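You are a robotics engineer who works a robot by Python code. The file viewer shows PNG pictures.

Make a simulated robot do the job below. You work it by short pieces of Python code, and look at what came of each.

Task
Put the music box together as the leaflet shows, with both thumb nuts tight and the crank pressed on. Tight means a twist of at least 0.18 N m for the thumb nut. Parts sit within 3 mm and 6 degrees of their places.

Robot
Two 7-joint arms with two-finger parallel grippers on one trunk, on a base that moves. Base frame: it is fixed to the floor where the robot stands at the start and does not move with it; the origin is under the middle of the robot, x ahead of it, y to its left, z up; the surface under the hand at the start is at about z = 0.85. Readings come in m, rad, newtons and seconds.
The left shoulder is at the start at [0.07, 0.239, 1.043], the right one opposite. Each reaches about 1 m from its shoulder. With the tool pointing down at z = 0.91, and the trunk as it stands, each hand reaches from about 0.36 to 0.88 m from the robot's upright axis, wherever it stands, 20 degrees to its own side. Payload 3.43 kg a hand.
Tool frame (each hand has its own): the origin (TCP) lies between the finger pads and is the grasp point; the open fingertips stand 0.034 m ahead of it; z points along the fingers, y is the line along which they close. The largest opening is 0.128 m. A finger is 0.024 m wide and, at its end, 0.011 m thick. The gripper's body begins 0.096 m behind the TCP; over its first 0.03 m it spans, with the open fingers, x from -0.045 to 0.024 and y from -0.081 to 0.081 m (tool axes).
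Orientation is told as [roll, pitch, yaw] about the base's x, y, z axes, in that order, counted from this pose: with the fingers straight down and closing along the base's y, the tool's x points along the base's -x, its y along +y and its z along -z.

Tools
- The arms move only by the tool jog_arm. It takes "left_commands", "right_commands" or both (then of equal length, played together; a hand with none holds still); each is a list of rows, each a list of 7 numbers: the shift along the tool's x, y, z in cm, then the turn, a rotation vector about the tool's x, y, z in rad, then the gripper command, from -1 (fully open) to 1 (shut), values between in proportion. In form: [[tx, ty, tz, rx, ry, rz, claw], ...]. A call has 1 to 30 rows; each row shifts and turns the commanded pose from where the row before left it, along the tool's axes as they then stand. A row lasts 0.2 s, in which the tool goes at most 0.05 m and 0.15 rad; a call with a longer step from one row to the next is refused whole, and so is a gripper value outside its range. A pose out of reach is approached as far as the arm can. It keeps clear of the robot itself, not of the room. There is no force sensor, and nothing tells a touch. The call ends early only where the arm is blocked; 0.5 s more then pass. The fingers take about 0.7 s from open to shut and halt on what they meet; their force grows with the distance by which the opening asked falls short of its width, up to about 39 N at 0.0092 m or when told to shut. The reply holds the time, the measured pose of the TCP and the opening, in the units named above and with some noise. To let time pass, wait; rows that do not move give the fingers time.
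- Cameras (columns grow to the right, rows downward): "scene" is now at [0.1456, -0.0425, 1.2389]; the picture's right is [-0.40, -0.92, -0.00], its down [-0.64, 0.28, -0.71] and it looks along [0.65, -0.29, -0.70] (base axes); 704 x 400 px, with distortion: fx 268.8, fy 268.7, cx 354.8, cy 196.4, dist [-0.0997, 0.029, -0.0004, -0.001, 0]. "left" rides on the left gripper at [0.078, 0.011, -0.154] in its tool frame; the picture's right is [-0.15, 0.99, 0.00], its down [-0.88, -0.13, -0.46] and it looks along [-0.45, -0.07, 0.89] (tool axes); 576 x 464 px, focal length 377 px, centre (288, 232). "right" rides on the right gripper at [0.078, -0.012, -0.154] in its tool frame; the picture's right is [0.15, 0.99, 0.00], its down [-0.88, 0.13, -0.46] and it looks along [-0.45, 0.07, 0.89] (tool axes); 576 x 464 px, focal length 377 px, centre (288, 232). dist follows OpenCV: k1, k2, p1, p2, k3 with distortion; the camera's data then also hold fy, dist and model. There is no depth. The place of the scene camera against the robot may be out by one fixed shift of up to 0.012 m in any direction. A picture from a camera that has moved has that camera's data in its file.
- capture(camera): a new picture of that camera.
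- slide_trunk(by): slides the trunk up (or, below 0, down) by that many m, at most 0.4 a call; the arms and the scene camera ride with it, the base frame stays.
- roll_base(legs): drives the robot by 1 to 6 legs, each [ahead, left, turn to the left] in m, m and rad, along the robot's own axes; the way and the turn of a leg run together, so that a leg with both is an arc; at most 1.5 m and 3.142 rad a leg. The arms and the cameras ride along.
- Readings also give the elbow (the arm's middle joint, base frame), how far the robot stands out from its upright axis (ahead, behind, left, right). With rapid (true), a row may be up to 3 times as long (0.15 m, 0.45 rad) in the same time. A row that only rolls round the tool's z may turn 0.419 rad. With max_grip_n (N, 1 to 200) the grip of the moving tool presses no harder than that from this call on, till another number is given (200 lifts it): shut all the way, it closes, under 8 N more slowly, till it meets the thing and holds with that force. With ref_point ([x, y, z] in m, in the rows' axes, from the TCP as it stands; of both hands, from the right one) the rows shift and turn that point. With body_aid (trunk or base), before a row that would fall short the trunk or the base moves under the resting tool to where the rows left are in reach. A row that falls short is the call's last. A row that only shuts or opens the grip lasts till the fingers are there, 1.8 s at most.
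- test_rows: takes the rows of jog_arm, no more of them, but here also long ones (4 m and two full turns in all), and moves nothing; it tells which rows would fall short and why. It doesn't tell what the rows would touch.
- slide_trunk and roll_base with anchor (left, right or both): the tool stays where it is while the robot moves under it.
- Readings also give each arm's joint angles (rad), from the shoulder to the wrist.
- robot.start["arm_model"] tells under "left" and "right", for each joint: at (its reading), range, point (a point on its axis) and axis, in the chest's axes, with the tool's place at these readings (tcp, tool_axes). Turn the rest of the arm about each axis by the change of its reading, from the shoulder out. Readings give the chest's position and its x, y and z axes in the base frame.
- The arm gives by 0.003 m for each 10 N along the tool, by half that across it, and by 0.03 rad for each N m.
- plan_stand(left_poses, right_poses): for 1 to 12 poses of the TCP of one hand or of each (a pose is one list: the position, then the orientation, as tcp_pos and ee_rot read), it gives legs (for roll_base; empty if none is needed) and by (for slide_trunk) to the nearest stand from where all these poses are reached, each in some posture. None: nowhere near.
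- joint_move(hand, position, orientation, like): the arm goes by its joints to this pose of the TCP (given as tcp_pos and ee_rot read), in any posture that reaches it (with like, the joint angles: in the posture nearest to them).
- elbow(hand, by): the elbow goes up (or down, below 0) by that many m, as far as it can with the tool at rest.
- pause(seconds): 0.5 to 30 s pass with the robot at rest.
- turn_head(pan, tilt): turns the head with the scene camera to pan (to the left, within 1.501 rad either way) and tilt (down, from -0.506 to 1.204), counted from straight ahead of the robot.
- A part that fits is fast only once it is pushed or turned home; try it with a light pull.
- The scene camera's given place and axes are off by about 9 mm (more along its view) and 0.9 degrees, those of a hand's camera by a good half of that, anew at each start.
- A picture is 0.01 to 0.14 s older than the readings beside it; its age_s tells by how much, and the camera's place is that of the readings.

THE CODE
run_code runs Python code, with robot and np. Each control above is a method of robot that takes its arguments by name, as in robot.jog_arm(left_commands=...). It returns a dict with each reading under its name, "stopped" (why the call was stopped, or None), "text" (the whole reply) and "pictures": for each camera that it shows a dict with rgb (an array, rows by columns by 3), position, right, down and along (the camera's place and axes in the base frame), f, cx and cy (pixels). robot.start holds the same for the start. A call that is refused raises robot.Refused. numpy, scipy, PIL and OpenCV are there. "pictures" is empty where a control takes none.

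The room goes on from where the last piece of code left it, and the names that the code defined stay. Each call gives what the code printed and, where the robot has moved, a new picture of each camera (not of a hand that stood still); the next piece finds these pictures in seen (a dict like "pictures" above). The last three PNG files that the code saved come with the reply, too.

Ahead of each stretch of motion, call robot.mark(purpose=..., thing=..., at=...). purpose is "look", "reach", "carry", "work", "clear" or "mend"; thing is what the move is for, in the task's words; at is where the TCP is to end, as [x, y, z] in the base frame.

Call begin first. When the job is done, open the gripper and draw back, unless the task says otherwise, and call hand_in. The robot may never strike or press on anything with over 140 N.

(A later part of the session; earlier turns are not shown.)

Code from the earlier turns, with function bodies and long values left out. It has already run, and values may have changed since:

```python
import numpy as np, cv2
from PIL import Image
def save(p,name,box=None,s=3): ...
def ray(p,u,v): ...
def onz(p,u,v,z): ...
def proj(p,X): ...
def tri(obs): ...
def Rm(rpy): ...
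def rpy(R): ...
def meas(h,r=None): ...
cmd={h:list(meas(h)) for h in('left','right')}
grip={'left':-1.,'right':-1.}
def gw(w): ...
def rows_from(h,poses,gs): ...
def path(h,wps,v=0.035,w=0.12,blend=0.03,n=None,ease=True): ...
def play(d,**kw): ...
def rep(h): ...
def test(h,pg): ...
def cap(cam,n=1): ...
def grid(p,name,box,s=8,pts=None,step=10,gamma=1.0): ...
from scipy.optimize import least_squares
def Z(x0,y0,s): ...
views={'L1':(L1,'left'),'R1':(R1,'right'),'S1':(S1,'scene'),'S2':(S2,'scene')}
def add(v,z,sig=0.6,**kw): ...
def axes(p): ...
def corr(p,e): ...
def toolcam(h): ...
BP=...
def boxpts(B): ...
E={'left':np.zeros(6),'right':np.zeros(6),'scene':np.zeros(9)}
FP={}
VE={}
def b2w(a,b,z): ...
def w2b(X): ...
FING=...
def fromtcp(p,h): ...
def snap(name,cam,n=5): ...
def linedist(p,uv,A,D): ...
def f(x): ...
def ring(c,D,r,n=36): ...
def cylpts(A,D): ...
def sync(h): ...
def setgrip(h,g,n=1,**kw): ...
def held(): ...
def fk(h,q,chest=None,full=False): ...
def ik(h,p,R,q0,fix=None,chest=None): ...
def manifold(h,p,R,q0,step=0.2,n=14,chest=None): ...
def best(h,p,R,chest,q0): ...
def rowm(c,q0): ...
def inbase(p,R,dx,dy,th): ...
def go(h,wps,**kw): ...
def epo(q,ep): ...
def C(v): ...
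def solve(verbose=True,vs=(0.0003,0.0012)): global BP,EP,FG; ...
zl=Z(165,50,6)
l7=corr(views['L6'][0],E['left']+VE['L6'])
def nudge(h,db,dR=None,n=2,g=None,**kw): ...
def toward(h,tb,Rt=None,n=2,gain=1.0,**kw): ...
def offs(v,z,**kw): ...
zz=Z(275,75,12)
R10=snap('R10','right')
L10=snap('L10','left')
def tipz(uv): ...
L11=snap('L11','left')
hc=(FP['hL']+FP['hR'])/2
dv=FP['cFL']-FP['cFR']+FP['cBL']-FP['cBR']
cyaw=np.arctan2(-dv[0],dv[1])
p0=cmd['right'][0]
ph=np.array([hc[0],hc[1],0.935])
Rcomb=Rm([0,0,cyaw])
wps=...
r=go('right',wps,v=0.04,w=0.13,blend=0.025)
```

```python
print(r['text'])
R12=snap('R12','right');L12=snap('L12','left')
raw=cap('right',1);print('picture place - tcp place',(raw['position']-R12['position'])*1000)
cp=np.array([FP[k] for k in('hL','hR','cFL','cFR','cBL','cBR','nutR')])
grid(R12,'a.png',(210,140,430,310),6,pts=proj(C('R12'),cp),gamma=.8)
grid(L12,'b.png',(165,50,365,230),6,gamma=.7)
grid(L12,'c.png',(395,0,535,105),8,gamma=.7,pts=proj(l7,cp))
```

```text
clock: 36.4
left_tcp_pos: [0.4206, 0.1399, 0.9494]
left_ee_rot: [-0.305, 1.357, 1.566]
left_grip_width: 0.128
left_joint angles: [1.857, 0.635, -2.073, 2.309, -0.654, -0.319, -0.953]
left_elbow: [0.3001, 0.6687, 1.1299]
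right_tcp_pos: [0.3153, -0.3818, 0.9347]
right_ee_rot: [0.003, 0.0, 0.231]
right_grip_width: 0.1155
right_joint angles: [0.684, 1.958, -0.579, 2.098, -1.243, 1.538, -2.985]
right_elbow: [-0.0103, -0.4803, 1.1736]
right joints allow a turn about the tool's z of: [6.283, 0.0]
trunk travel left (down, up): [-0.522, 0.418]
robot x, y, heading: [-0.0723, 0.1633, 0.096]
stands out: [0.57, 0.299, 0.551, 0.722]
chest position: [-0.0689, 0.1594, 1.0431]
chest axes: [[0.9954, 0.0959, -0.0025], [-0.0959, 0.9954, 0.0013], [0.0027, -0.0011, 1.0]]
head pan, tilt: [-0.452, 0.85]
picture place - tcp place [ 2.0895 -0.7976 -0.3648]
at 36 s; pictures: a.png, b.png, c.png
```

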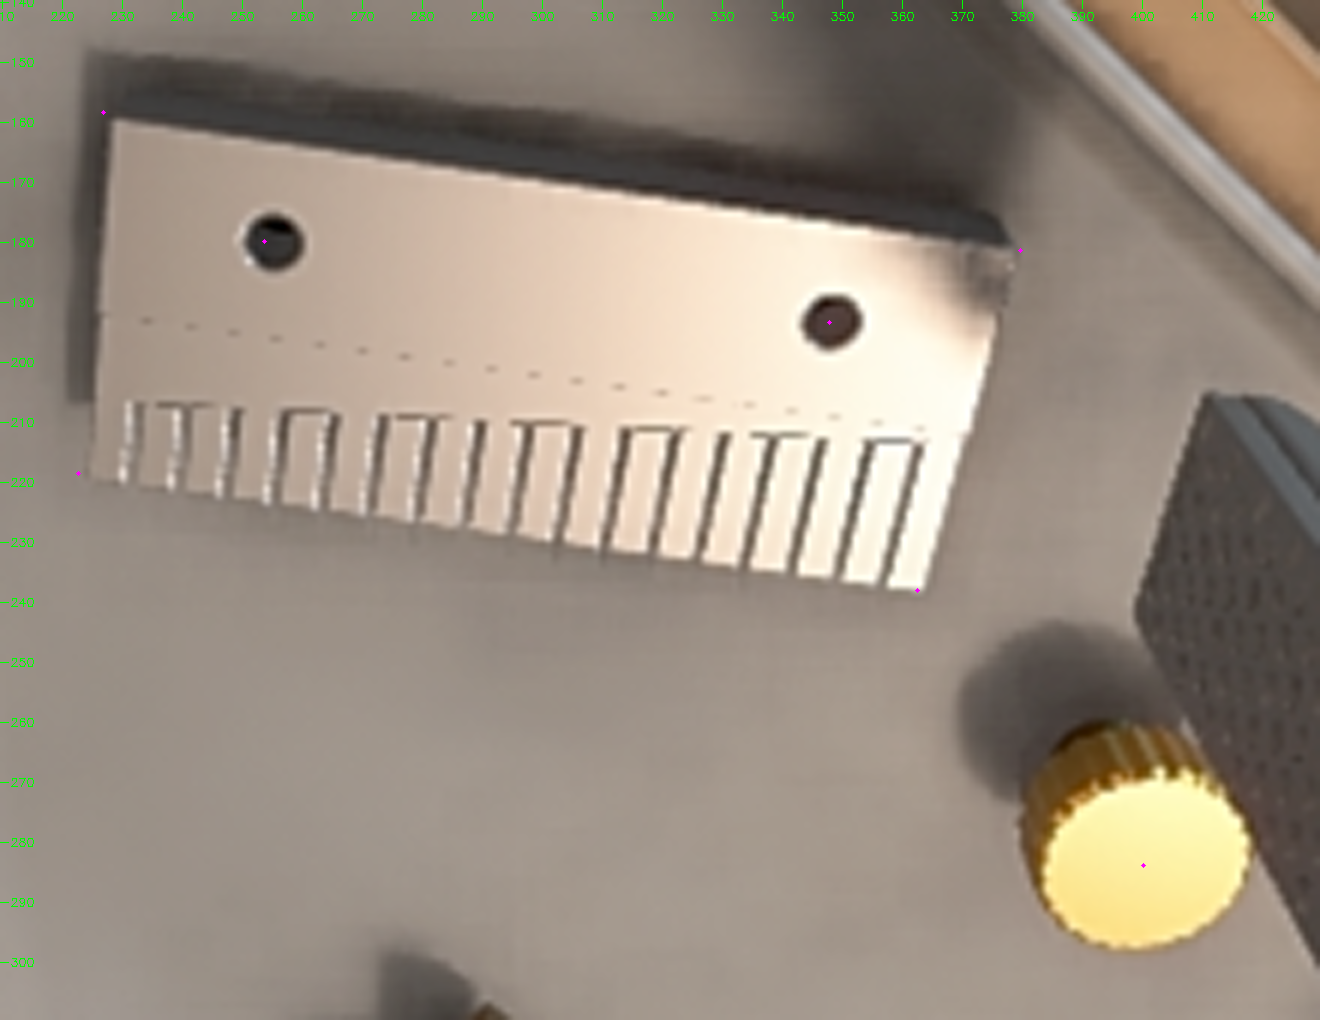

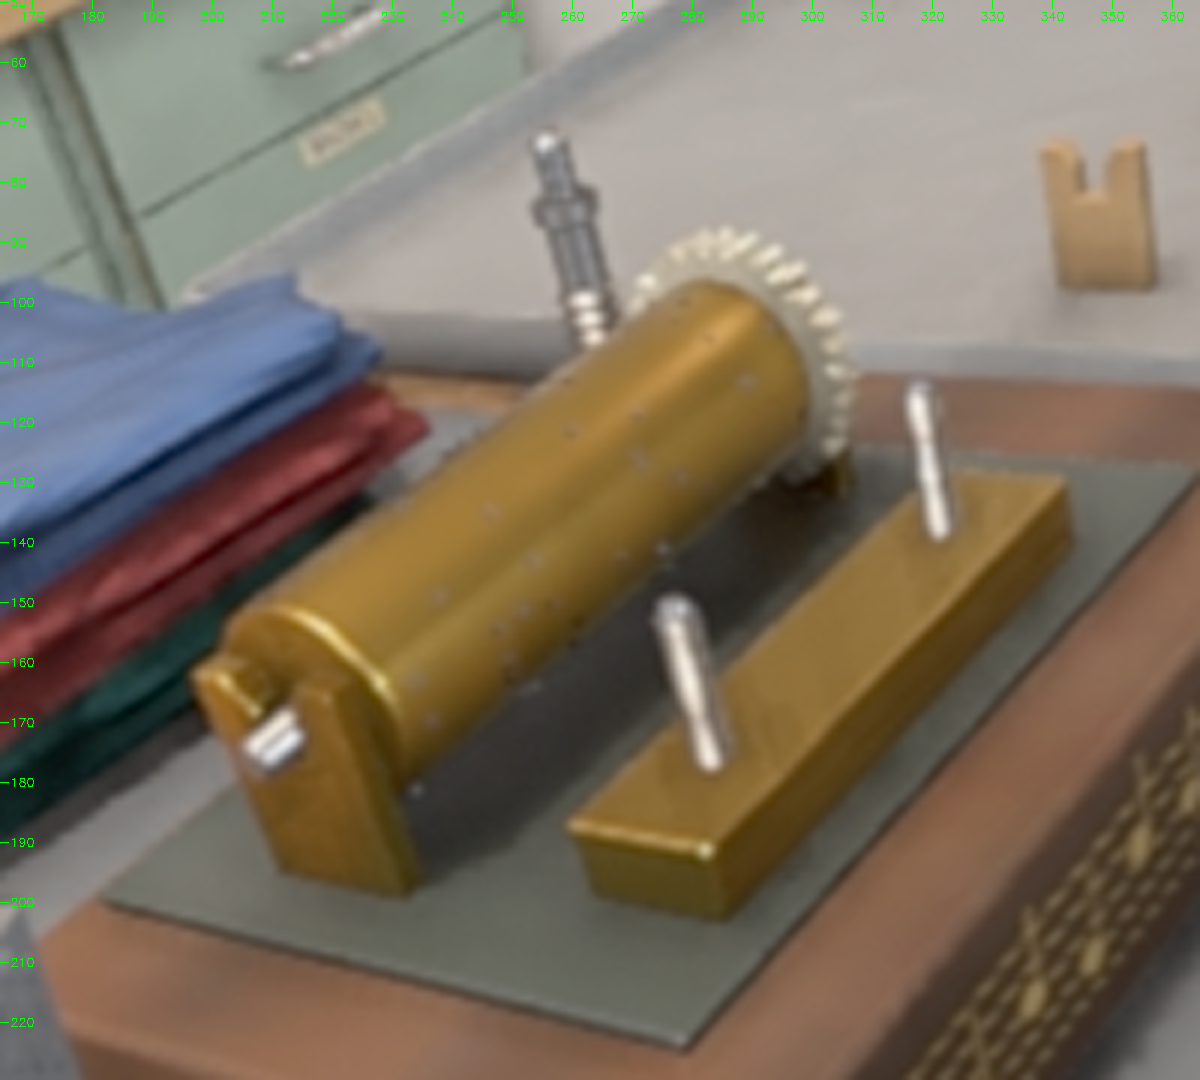

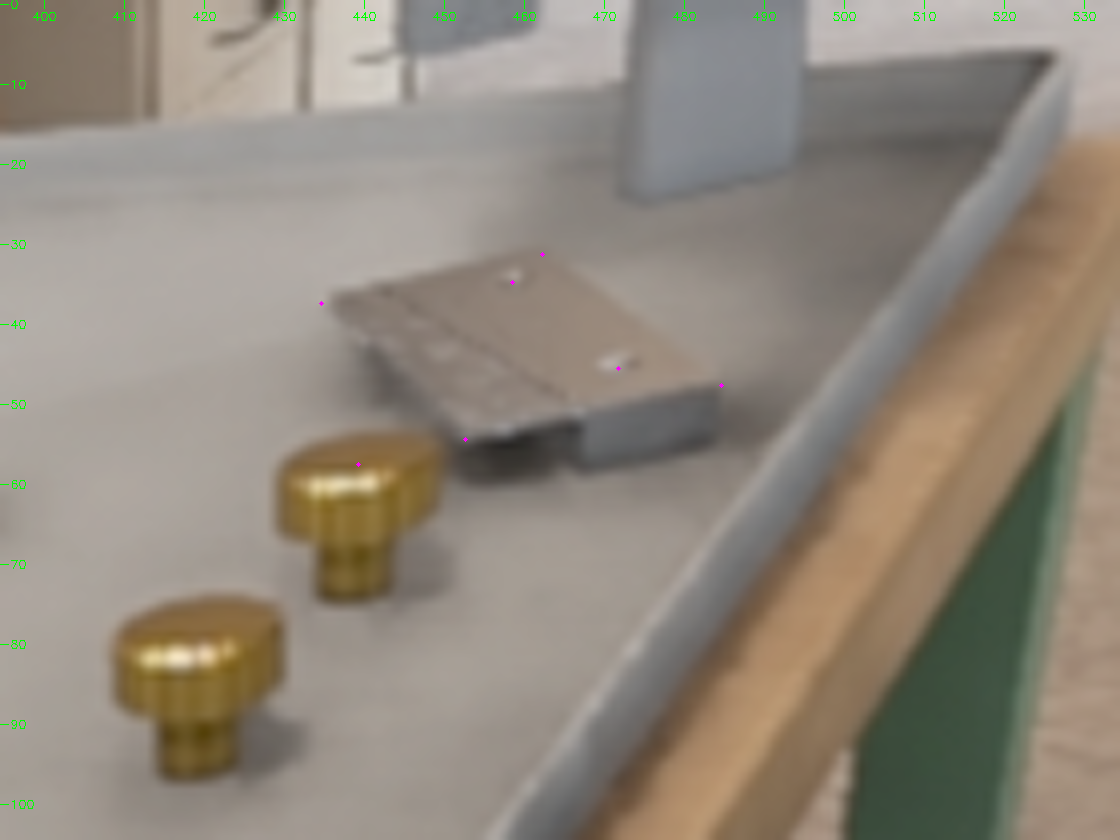

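```python
z=Z(210,140,6)
add('R12',z,sig=.5,hR=(274,243),hL=(832,322),cFR=(112,118),cFL=(1016,249),cBL=(922,591),cBR=(90,479),nutR=(1146,862))
FING+=[('right',1,1,.1155,z(1204,392)),('right',-1,1,.1155,z(1133,608))]
c=C('R12');t,R=meas('right')
for k,xy in dict(hR=(274,243),hL=(832,322),cFR=(112,118),cFL=(1016,249),cBL=(922,591),cBR=(90,479),blockR=(100,315),blockL=(968,432)).items(): print(k,R.T@(onz(c,*z(*xy),.8672)-t))
for xy in[(1020,0),(1320,290)]: print('rim',R.T@(onz(c,*z(*xy),.868)-t),w2b(onz(c,*z(*xy),.868)))
for xy in[(1000,60),(1300,350)]: print('rim foot',R.T@(onz(c,*z(*xy),.856)-t))
zl2=Z(395,0,8)
def hgt(c,uv,X):
    o,d=ray(c,*uv);s=((np.array(X[:2])-o[:2])@d[:2])/(d[:2]@d[:2]);return (o+s*d)[2]
print('comb top/bottom',hgt(l7,zl2(719,385),FP['cFL']),hgt(l7,zl2(714,440),FP['cFL']))
print('nut top, head bottom, foot',hgt(l7,zl2(200,631),FP['nutL']),hgt(l7,zl2(200,688),FP['nutL']),hgt(l7,zl2(197,764),FP['nutL']))
```

```text
hR [ 0.0005 -0.0286  0.0674]
hL [0.0007 0.0309 0.0676]
cFR [ 0.0113 -0.0463  0.0674]
cFL [0.0116 0.0481 0.0676]
cBL [-0.0293  0.0481  0.0676]
cBR [-0.0296 -0.0455  0.0674]
blockR [-0.0103 -0.0459  0.0674]
blockL [-0.0095  0.0483  0.0676]
rim [0.037  0.0415 0.0668] [-0.0747 -0.3889  0.868 ]
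rim [0.0123 0.0805 0.0669] [-0.0737 -0.3428  0.868 ]
rim foot [0.0282 0.0443 0.0788]
rim foot [0.0014 0.0858 0.079 ]
comb top/bottom 0.8668664992409152 0.8579792542933884
nut top, head bottom, foot 0.876048527878428 0.8674527716405809 0.8557226685183618
at 36 s; pictures: none, as the robot has not moved
```

```python
sync('right');t,R=meas('right')
pgc=t+R@[0.0,0.001,0.0];pgc[2]=0.8925
robot.mark(purpose="reach", thing="comb", at=pgc.tolist())
r=go('right',[(pgc+[0,0,.025],None,gw(.108)),(pgc,None,gw(.108))],v=0.02,blend=0)
R13=snap('R13','right');L13=snap('L13','left')
grid(R13,'a.png',(180,150,430,300),5,pts=proj(C('R13'),cp),gamma=.8)
grid(L13,'c.png',(395,0,535,105),8,gamma=.7,pts=proj(l7,cp))
```

```text
right t 37.8 pos [ 0.3143 -0.3807  0.8923] rpy [ 0.    -0.002  0.231] w 0.1078 err mm [-0.8  0.1 -0.2] rot err [-0.0025 -0.0026 -0.    ] q [0.693, 1.953, -0.703, 2.136, -1.311, 1.431, -2.974]
at 38 s; pictures: scene, right, a.png, c.png
```

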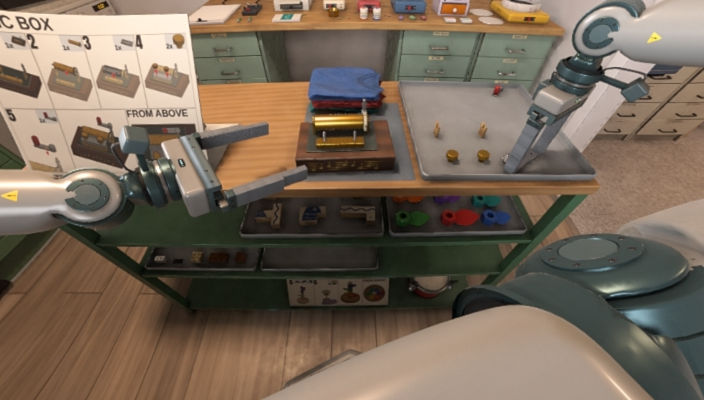

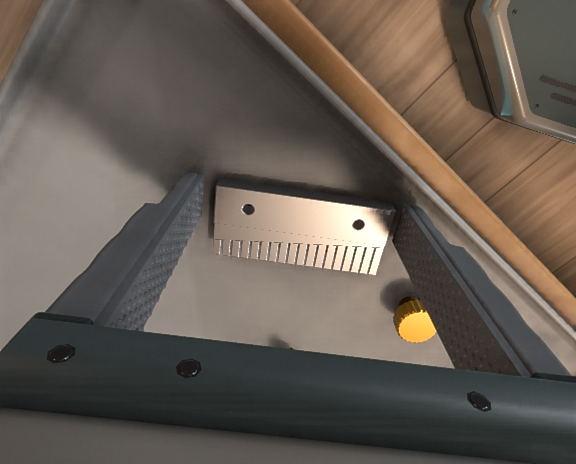

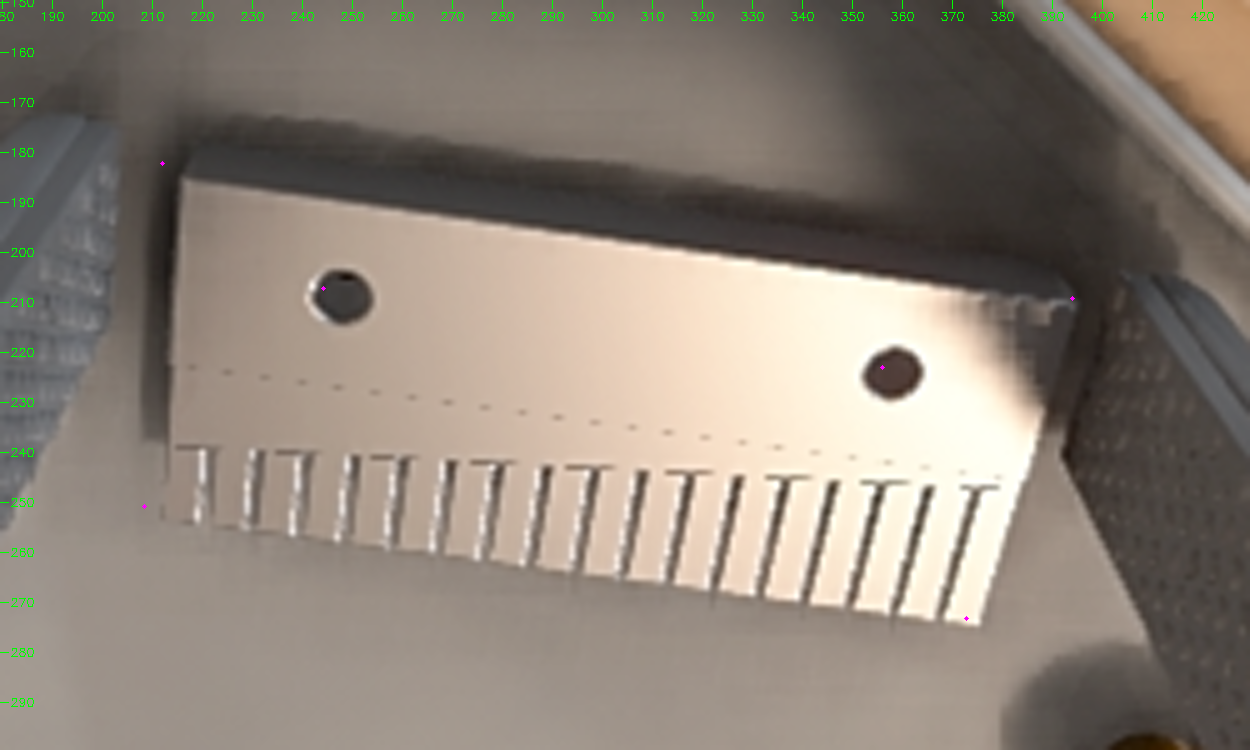

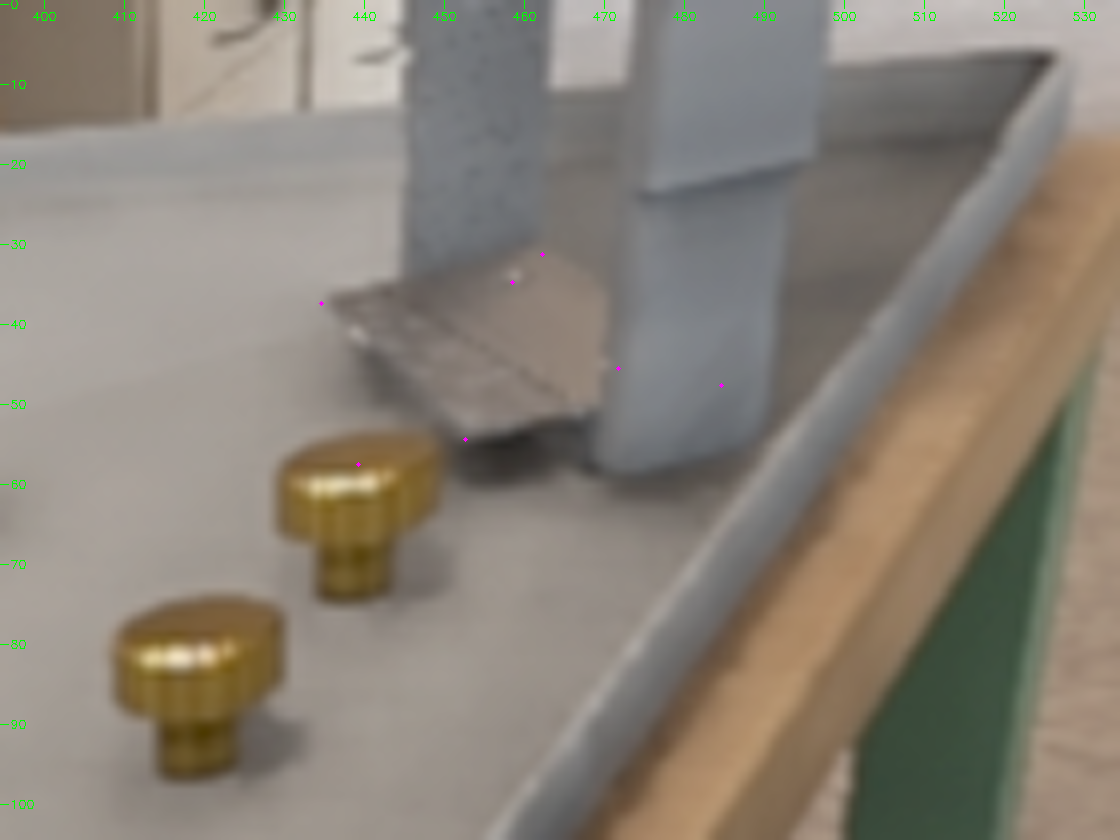

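```python
r=setgrip('right',1.0,max_grip_n=25)
R14=snap('R14','right')
grid(R14,'a.png',(180,150,430,300),5,gamma=.8)
p0=cmd['right'][0];Rb=Rm([0,0,BP['yaw']])
hov=b2w(0.0,0,0.976)
wps=[(np.array([p0[0],p0[1],0.96]),Rm([0,0,0.15]),None),(b2w(-.005,-.14,1.005),Rm([0,0,-.2]),None),(b2w(0,0,1.005),Rb,None),(hov,Rb,None)]
pg=path('right',wps,v=0.033,blend=0.022);print(len(pg[0]),test('right',pg))
```

```text
right t 38.7 pos [ 0.3146 -0.3818  0.892 ] rpy [ 0.004 -0.005  0.232] w 0.0955 err mm [-0.5 -1.  -0.5] rot err [ 0.0021 -0.0046  0.001 ] q [0.691, 1.951, -0.702, 2.133, -1.309, 1.435, -2.976]
18 every row is in reach
at 39 s; pictures: scene, right, a.png
```

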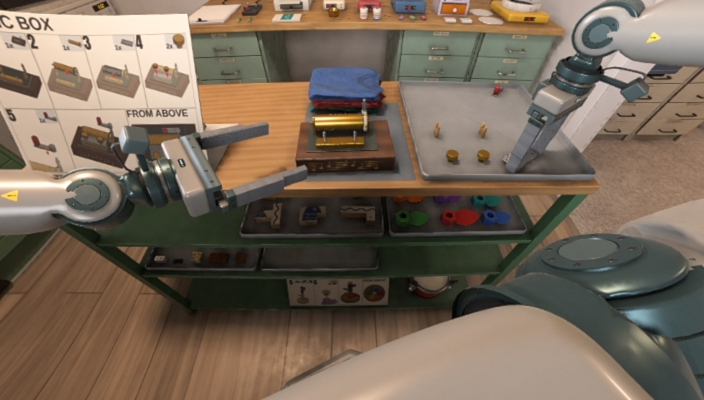

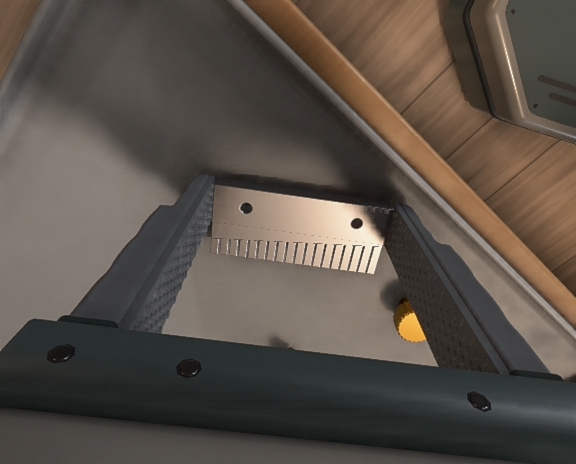

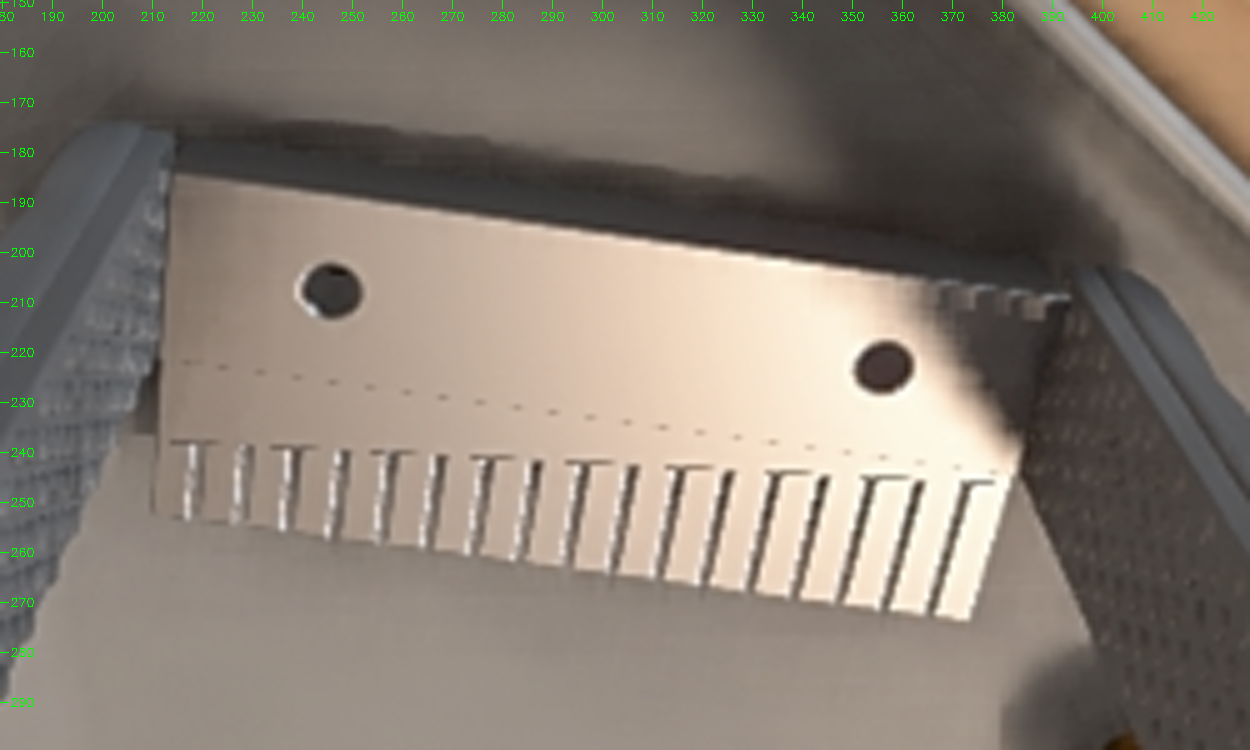

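```python
robot.mark(purpose="carry", thing="comb", at=hov.tolist())
r=go('right',wps,v=0.033,blend=0.022)
R15=snap('R15','right');L15=snap('L15','left')
BPT=np.array(list(boxpts(BP).values()))
grid(R15,'a.png',(130,80,470,320),4,pts=proj(C('R15'),BPT),gamma=.7,step=20)
grid(L15,'b.png',(165,50,385,240),6,gamma=.7,pts=proj(l7,BPT))
```

```text
right t 42.8 pos [ 0.4601 -0.0012  0.9762] rpy [ 0.002 -0.003 -0.314] w 0.0956 err mm [-0.2  1.3  0.2] rot err [ 0.001  -0.0035 -0.0018] q [-0.749, 2.468, 0.958, 2.007, -1.021, 1.306, -1.669]
at 43 s; pictures: scene, right, a.png, b.png
```

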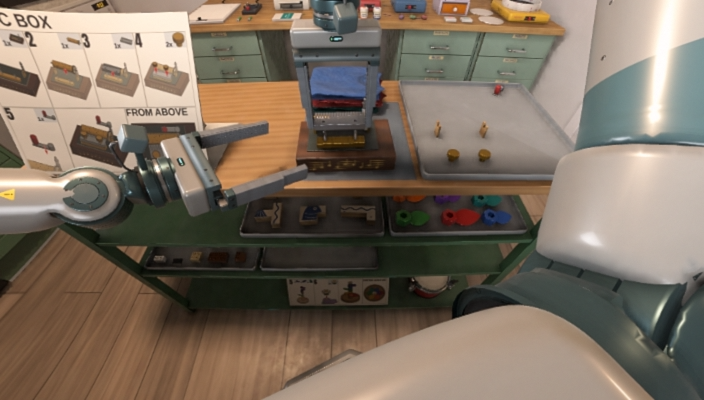

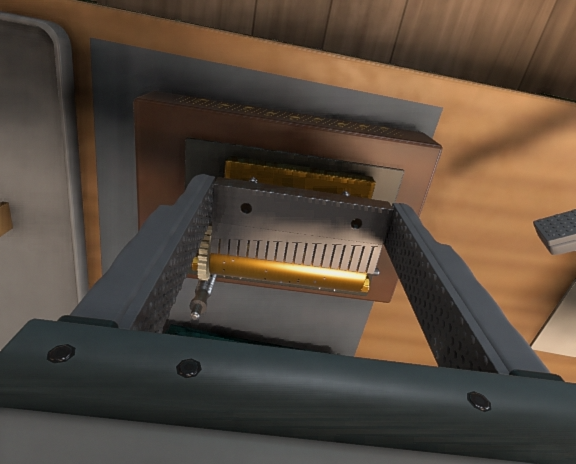

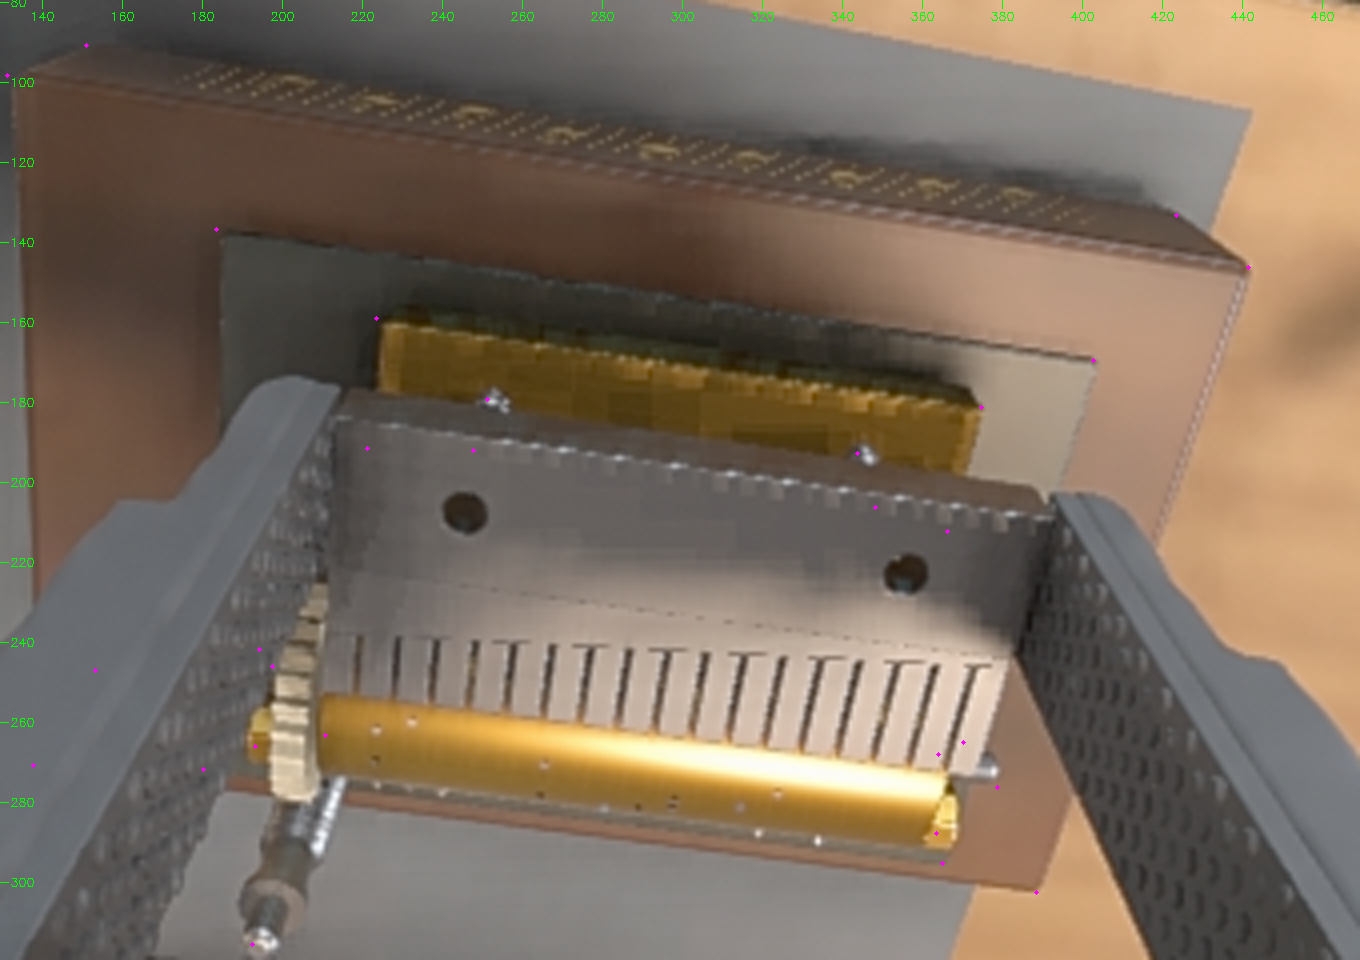

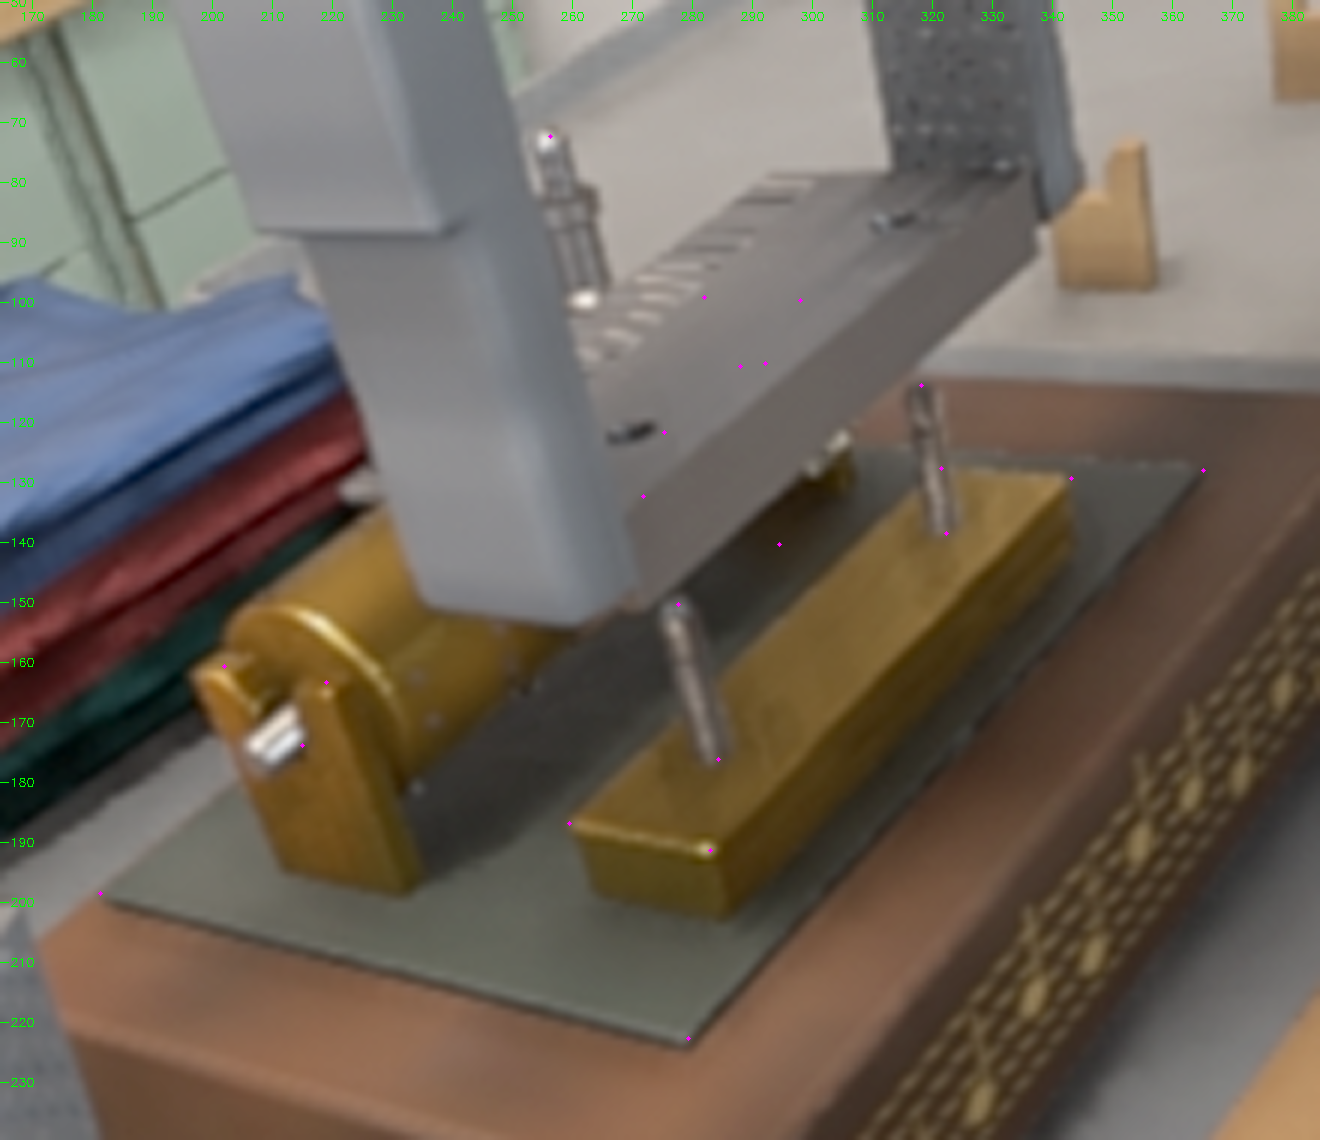

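```python
z=Z(130,80,4);zl=Z(165,50,6)
add('R15',z,sig=.5,pFR=(220,231),pFL=(1097,360),tFL=(1249,268),tBL=(1036,891))
add('R15',z,sig=.8,bFR=(381,321),bFL=(981,408),sR0=(494,402),sL0=(862,456),shaft=(261,944),tFR=(13,75))
add('R13',Z(180,150,5),sig=.5,hR=(343,297),hL=(893,373),cFR=(181,177),cBL=(979,626))
solve(vs=(0.0006,0.002))
def gray(p): return cv2.GaussianBlur(cv2.cvtColor(p['rgb'],cv2.COLOR_RGB2GRAY).astype(np.float32),(0,0),0.8)
def shift(p,q,box,init=(0,0)):
    x0,y0,x1,y1=box;a=gray(p)[y0:y1,x0:x1];Wm=np.float32([[1,0,x0+init[0]],[0,1,y0+init[1]]])
    cc,Wm=cv2.findTransformECC(a,gray(q),Wm,cv2.MOTION_TRANSLATION,(3,100,1e-6),None,1)
    return np.array([Wm[0,2]-x0,Wm[1,2]-y0]),cc
def LC(p,show=True):
    s,cc=shift(views['L6'][0],p,(285,205,345,290));q=dict(C('L6'));q['cx']+=s[0];q['cy']+=s[1];q['rgb']=p['rgb']
    if show: print('left shift',s,round(cc,3))
    return q
def dark_centre(p,uv,r=9):
    u,v=map(int,np.round(uv));g=gray(p)[v-r:v+r+1,u-r:u+r+1];lo=np.percentile(g,8);hi=np.percentile(g,70);w=np.clip((hi-g)/(hi-lo)*1.6-.3,0,1)
    yy,xx=np.mgrid[-r:r+1,-r:r+1];return np.array([u+(w*xx).sum()/w.sum(),v+(w*yy).sum()/w.sum()])
lc=LC(L15);c=C('R15')
for k,a,b in(('hR',(465,512),(893,220)),('hL',(906,574),(633,433))):
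    uv=dark_centre(R15,z(*a));X,e=tri([(c,*uv),(lc,*zl(*b))]);print(k,uv,z(*a),w2b(X),e,'on z',w2b(onz(c,*z(*a),meas('right')[0][2]-.0250)))
for k,b in(('sR',(919,387)),('sL',(675,604)),('sR0',(940,533)),('sL0',(711,762))): print(k,np.array(zl(*b))-proj(lc,boxpts(BP)[k]))
```

```text
L1 rms 0.45 [('tFL', [-0.3, -1.6]), ('uLM', [0.0, -1.3])] ve [-0.2  0.3  0.1 -0.8 -1.1 -0.6]
R1 rms 0.37 [('tBR', [-1.3, -0.6])] ve [ 0.2 -0.1  0.7  0.2 -0.4  0.1]
S1 rms 0.31 [] ve [ 0.   0.1  0.  -0.2 -0.5  0.7]
S2 rms 0.29 [] ve [ 0.  -0.  -0.1 -0.1  0.7 -0.6]
R2 rms 0.27 [] ve [ 0.   0.3 -0.1 -0.7  0.1 -0.3]
L2 rms 0.41 [('uRM', [1.3, -0.1])] ve [-0.  -0.2 -0.1  0.2 -0.6  0.6]
R3 rms 0.06 [] ve [-0.2  0.   0.  -0.  -0.4 -0.1]
R5 rms 0.53 [('bFR', [0.2, -1.3])] ve [-0.  -0.2 -0.1  0.7 -0.2  0.3]
R6 rms 0.4 [] ve [-0.2 -0.4 -0.2  0.5 -0.3 -0.6]
L6 rms 0.38 [] ve [-0.1  0.5  0.1 -1.   0.6  0.2]
R7 rms 0.37 [('bBL', [-0.2, 1.6])] ve [ 0.1  0.   0.   0.3  0.7 -0.8]
R12 rms 0.1 [] ve [ 0.1  0.2 -0.1 -0.6  0.2  0.7]
R13 rms 0.09 [] ve [-0.5 -0.2 -0.1  0.5 -1.   0. ]
R15 rms 0.33 [] ve [-0.2 -0.  -0.2 -0.1 -0.2 -0.1]
{'x': 0.4604, 'y': -0.002, 'yaw': -0.3129, 'zg': 0.8538, 'zt': 0.8906, 'zp': 0.8939, 'zb': 0.9059, 'zs': 0.928, 'zu': 0.926, 'zm': 0.9155, 'zsh': 0.9535, 'tF': -0.0353, 'tB': 0.0917, 'tL': 0.0883, 'tR': -0.1088, 'pF': -0.0173, 'pB': 0.0855, 'pL': 0.0671, 'pR': -0.0759, 'bF': -0.0105, 'bB': 0.0112, 'bL': 0.0474, 'bR': -0.0481, 's': 0.0298, 'ua': 0.048, 'ud': 0.0091, 'uL': 0.0533, 'uR': -0.0597, 'sha': 0.0742, 'shb': -0.0533}
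{'left': array([-3.3, -2.1, 10.4, -7.5, -4.4,  3.3]), 'right': array([-6.9, -2.6, -5. , -0.2, -3.2, -3.7]), 'scene': array([  6.6,   4.2, -19.4, -17. ,  10.6,   3.1,  -7.2,  -3.5,   2.1])} [0.0115 0.0336 0.0006] EP [-0.0002 -0.0006 -0.     -0.0007] sd [0.5 0.6 1.1 2.4 2.1 1.8 0.6 0.6 1.1 2.6 2.6 1.7]
{'axL': array([ 0.4665, -0.2358,  0.8793]), 'cBL': array([ 0.3334, -0.3274,  0.8663]), 'cBR': array([ 0.3549, -0.4191,  0.8663]), 'cFL': array([ 0.2933, -0.3366,  0.8661]), 'cFR': array([ 0.3151, -0.429 ,  0.8665]), 'hL': array([ 0.3078, -0.3513,  0.8668]), 'hR': array([ 0.3213, -0.4093,  0.8673]), 'knob': array([ 0.5738, -0.5251,  0.882 ]), 'nutL': array([ 0.3755, -0.2257,  0.8761]), 'nutR': array([ 0.3515, -0.2912,  0.8759])}
left shift [-0.2522  0.2294] 0.998
hR [245.8393 207.6505] (245.875, 207.625) [-0.0005 -0.0295  0.9508] [array([-0., -0.]), array([-0., -0.])] on z [-0.0007 -0.0295  0.9512]
hL [356.5095 222.6667] (356.125, 223.125) [-0.0005  0.0302  0.9504] [array([-0., -0.]), array([-0., -0.])] on z [-0.0005  0.0299  0.9512]
sR [-0.0805  0.0542]
sL [-0.2536 -0.256 ]
sR0 [-0.7758 -0.2458]
sL0 [-0.8866  0.2606]
at 43 s; pictures: none, as the robot has not moved
```

```python
robot.mark(purpose="carry", thing="comb", at=b2w(0,0,0.9412).tolist())
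r=nudge('right',[0.0005,-0.0004,-0.011],n=3);print(w2b(meas('right')[0]))
R16=snap('R16','right');L16=snap('L16','left');lc=LC(L16)
bp=boxpts(BP)
axl=np.array([b2w(0,s*BP['s'],zz_) for s in(1,-1) for zz_ in np.arange(.928,.948,.003)])
grid(L16,'b.png',(235,80,365,200),9,gamma=.6,pts=proj(lc,axl))
grid(R16,'a.png',(130,80,470,340),4,pts=proj(C('R16'),np.array(list(bp.values()))),gamma=.7,step=20)
```

```text
right t 43.8 pos [ 0.46   -0.0036  0.9668] rpy [ 0.002 -0.003 -0.314] w 0.0956 err mm [-0.6 -0.6  1.8] rot err [ 0.001  -0.0035 -0.0018] q [-0.759, 2.463, 0.946, 2.023, -1.038, 1.285, -1.662]
[ 0.0001 -0.0016  0.9668]
left shift [-0.0187 -0.0211] 0.998
at 44 s; pictures: scene, right, b.png, a.png
```

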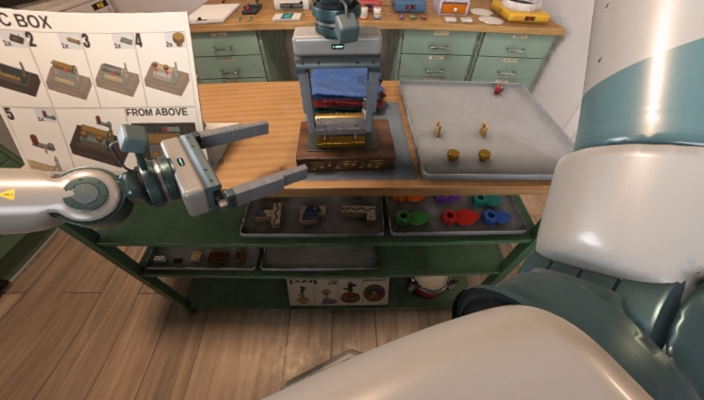

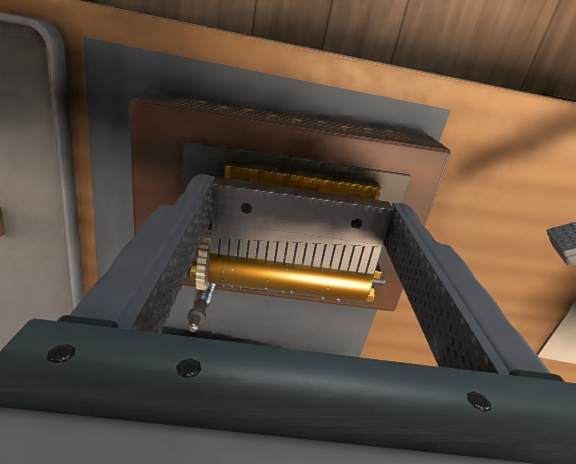

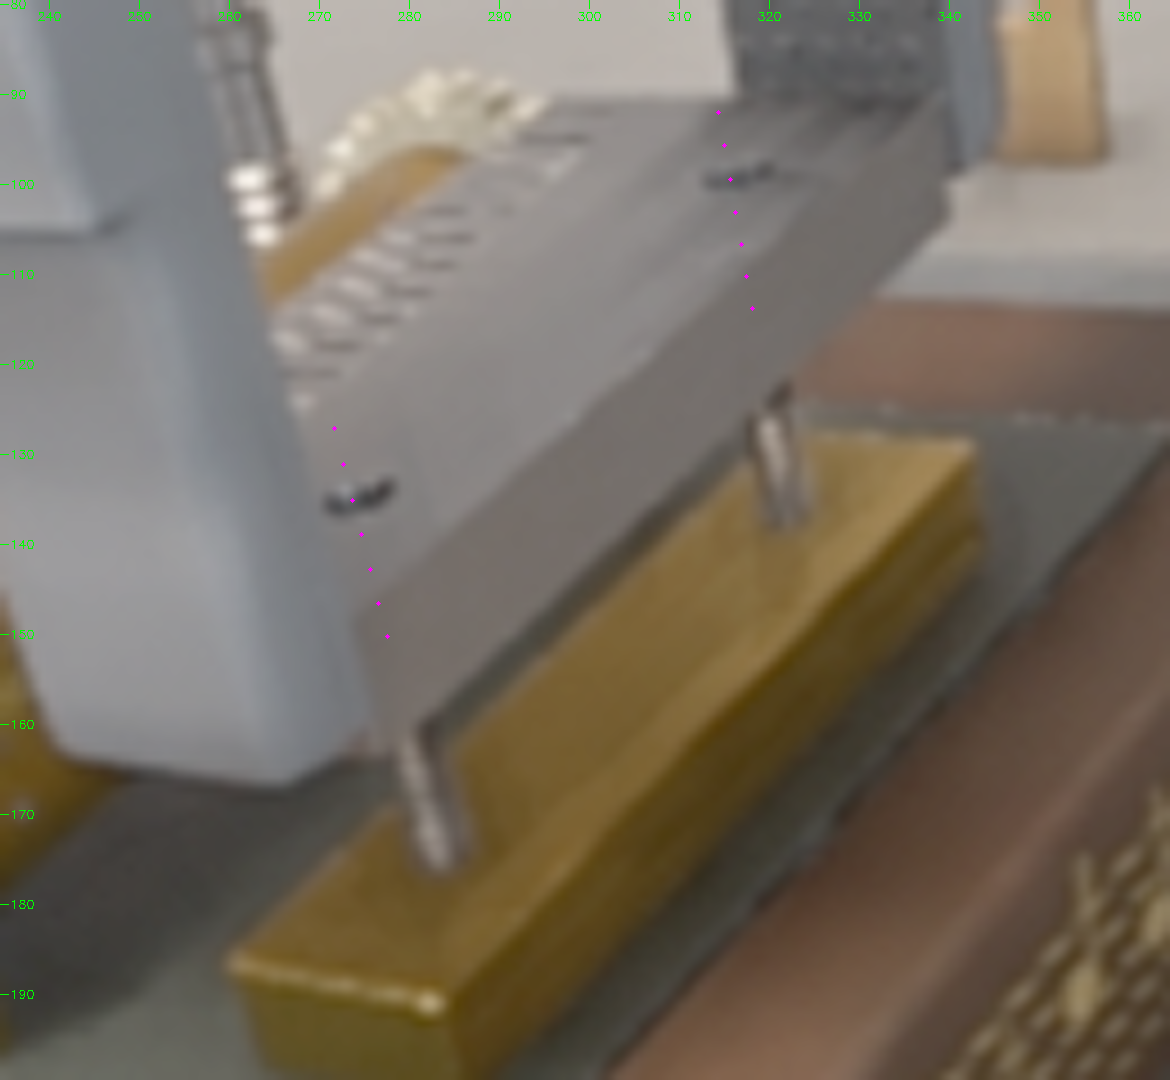

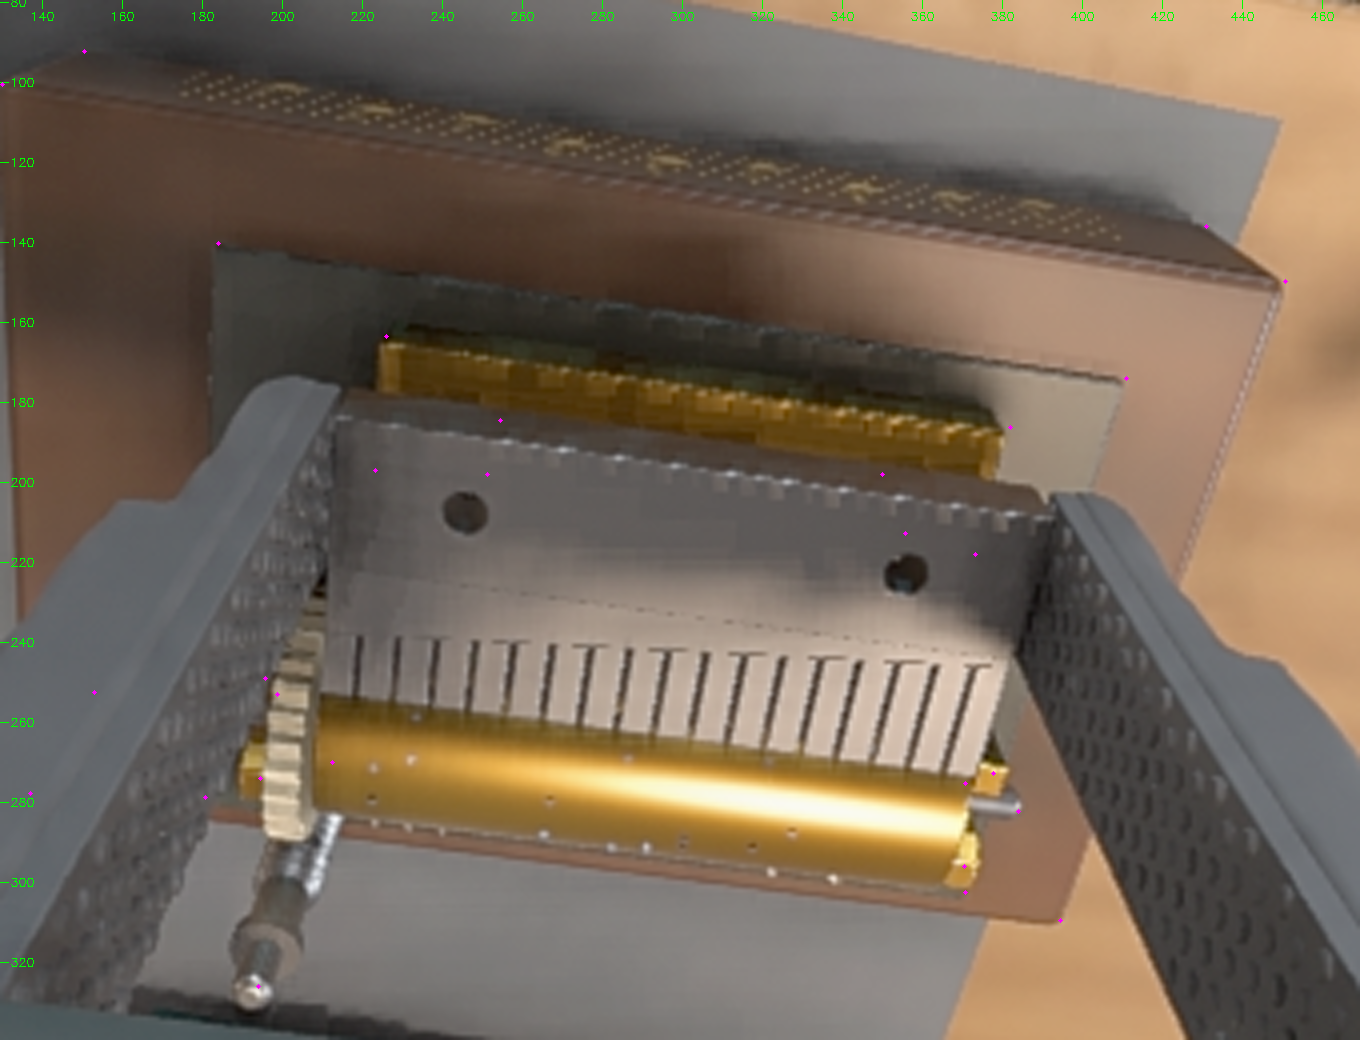

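```python
def locate(v,z,sp=(0.001,0.003),**kw):
    p,c=views[v];bp=boxpts(BP);X=np.array([bp[k] for k in kw]);U=np.array([z(*xy) for xy in kw.values()])
    f=lambda e:np.r_[((proj(corr(p,E[c]+e),X)-U)/0.5).ravel(),e[:3]/sp[0],e[3:]/sp[1]]
    s=least_squares(f,np.zeros(6),x_scale=.001);VE[v]=s.x;print(v,'ve',(s.x*1000).round(1),'res',(s.fun[:-6]*.5).round(1));return C(v)
c=locate('R16',z,pFR=(212,244),pFL=(1124,380),tFL=(1283,287),tBL=(1059,925),bFR=(380,343),bFL=(1003,433),shaft=(251,993),uLF=(991,778))
z9=Z(235,80,9)
for k,a,b in(('hR',(465,512),(739,177)),('hL',(906,573),(359,496))):
    X,e=tri([(c,*z(*a)),(lc,*z9(*b))]);print(k,w2b(X),e)
```

```text
R16 ve [ 0.6 -0.6  0.8  0.9  0.2  0.1] res [ 0.1  0.7 -0.3  0.5 -0.1 -0.4 -0.4  0.1 -0.  -0.7  1.  -0.4  0.2 -0.
 -0.4  0.2]
hR [-0.0001 -0.031   0.9397] [array([-0.1, -0.2]), array([-0.1, -0. ])]
hL [0.0001 0.0287 0.9397] [array([0. , 0.1]), array([0.1, 0. ])]
at 44 s; pictures: none, as the robot has not moved
```

```python
def steps(h,dbs,g=None,**kw):
    p,R=cmd[h];poses=[]
    for db in dbs:
        p=p+b2w(*db)-b2w(0,0,0);poses.append((p,R))
    r=play({h:(poses,[grip[h] if g is None else g]*len(poses))},**kw);print('   box frame',w2b(meas(h)[0]));return r
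r=steps('right',[(0,.0013,-.0005),(0,0,-.001),(0,0,-.0025),(0,0,-.003)])
R17=snap('R17','right');L17=snap('L17','left');lc=LC(L17)
axl=np.array([b2w(0,s*BP['s'],zz_) for s in(1,-1) for zz_ in np.arange(.928,.948,.003)])
grid(L17,'b.png',(235,80,365,200),9,gamma=.6,pts=proj(lc,axl))
grid(R17,'a.png',(190,160,410,290),6,gamma=.7,step=20)
```

```text
right t 45.0 pos [ 0.4604 -0.0024  0.9586] rpy [ 0.    -0.003 -0.314] w 0.0956 err mm [-0.6 -0.6  0.6] rot err [-0.0009 -0.0029 -0.0018] q [-0.785, 2.461, 0.953, 2.028, -1.063, 1.279, -1.648]
   box frame [ 0.0001 -0.0004  0.9586]
left shift [-0.0147  0.023 ] 0.997
at 45 s; pictures: scene, right, b.png, a.png
```

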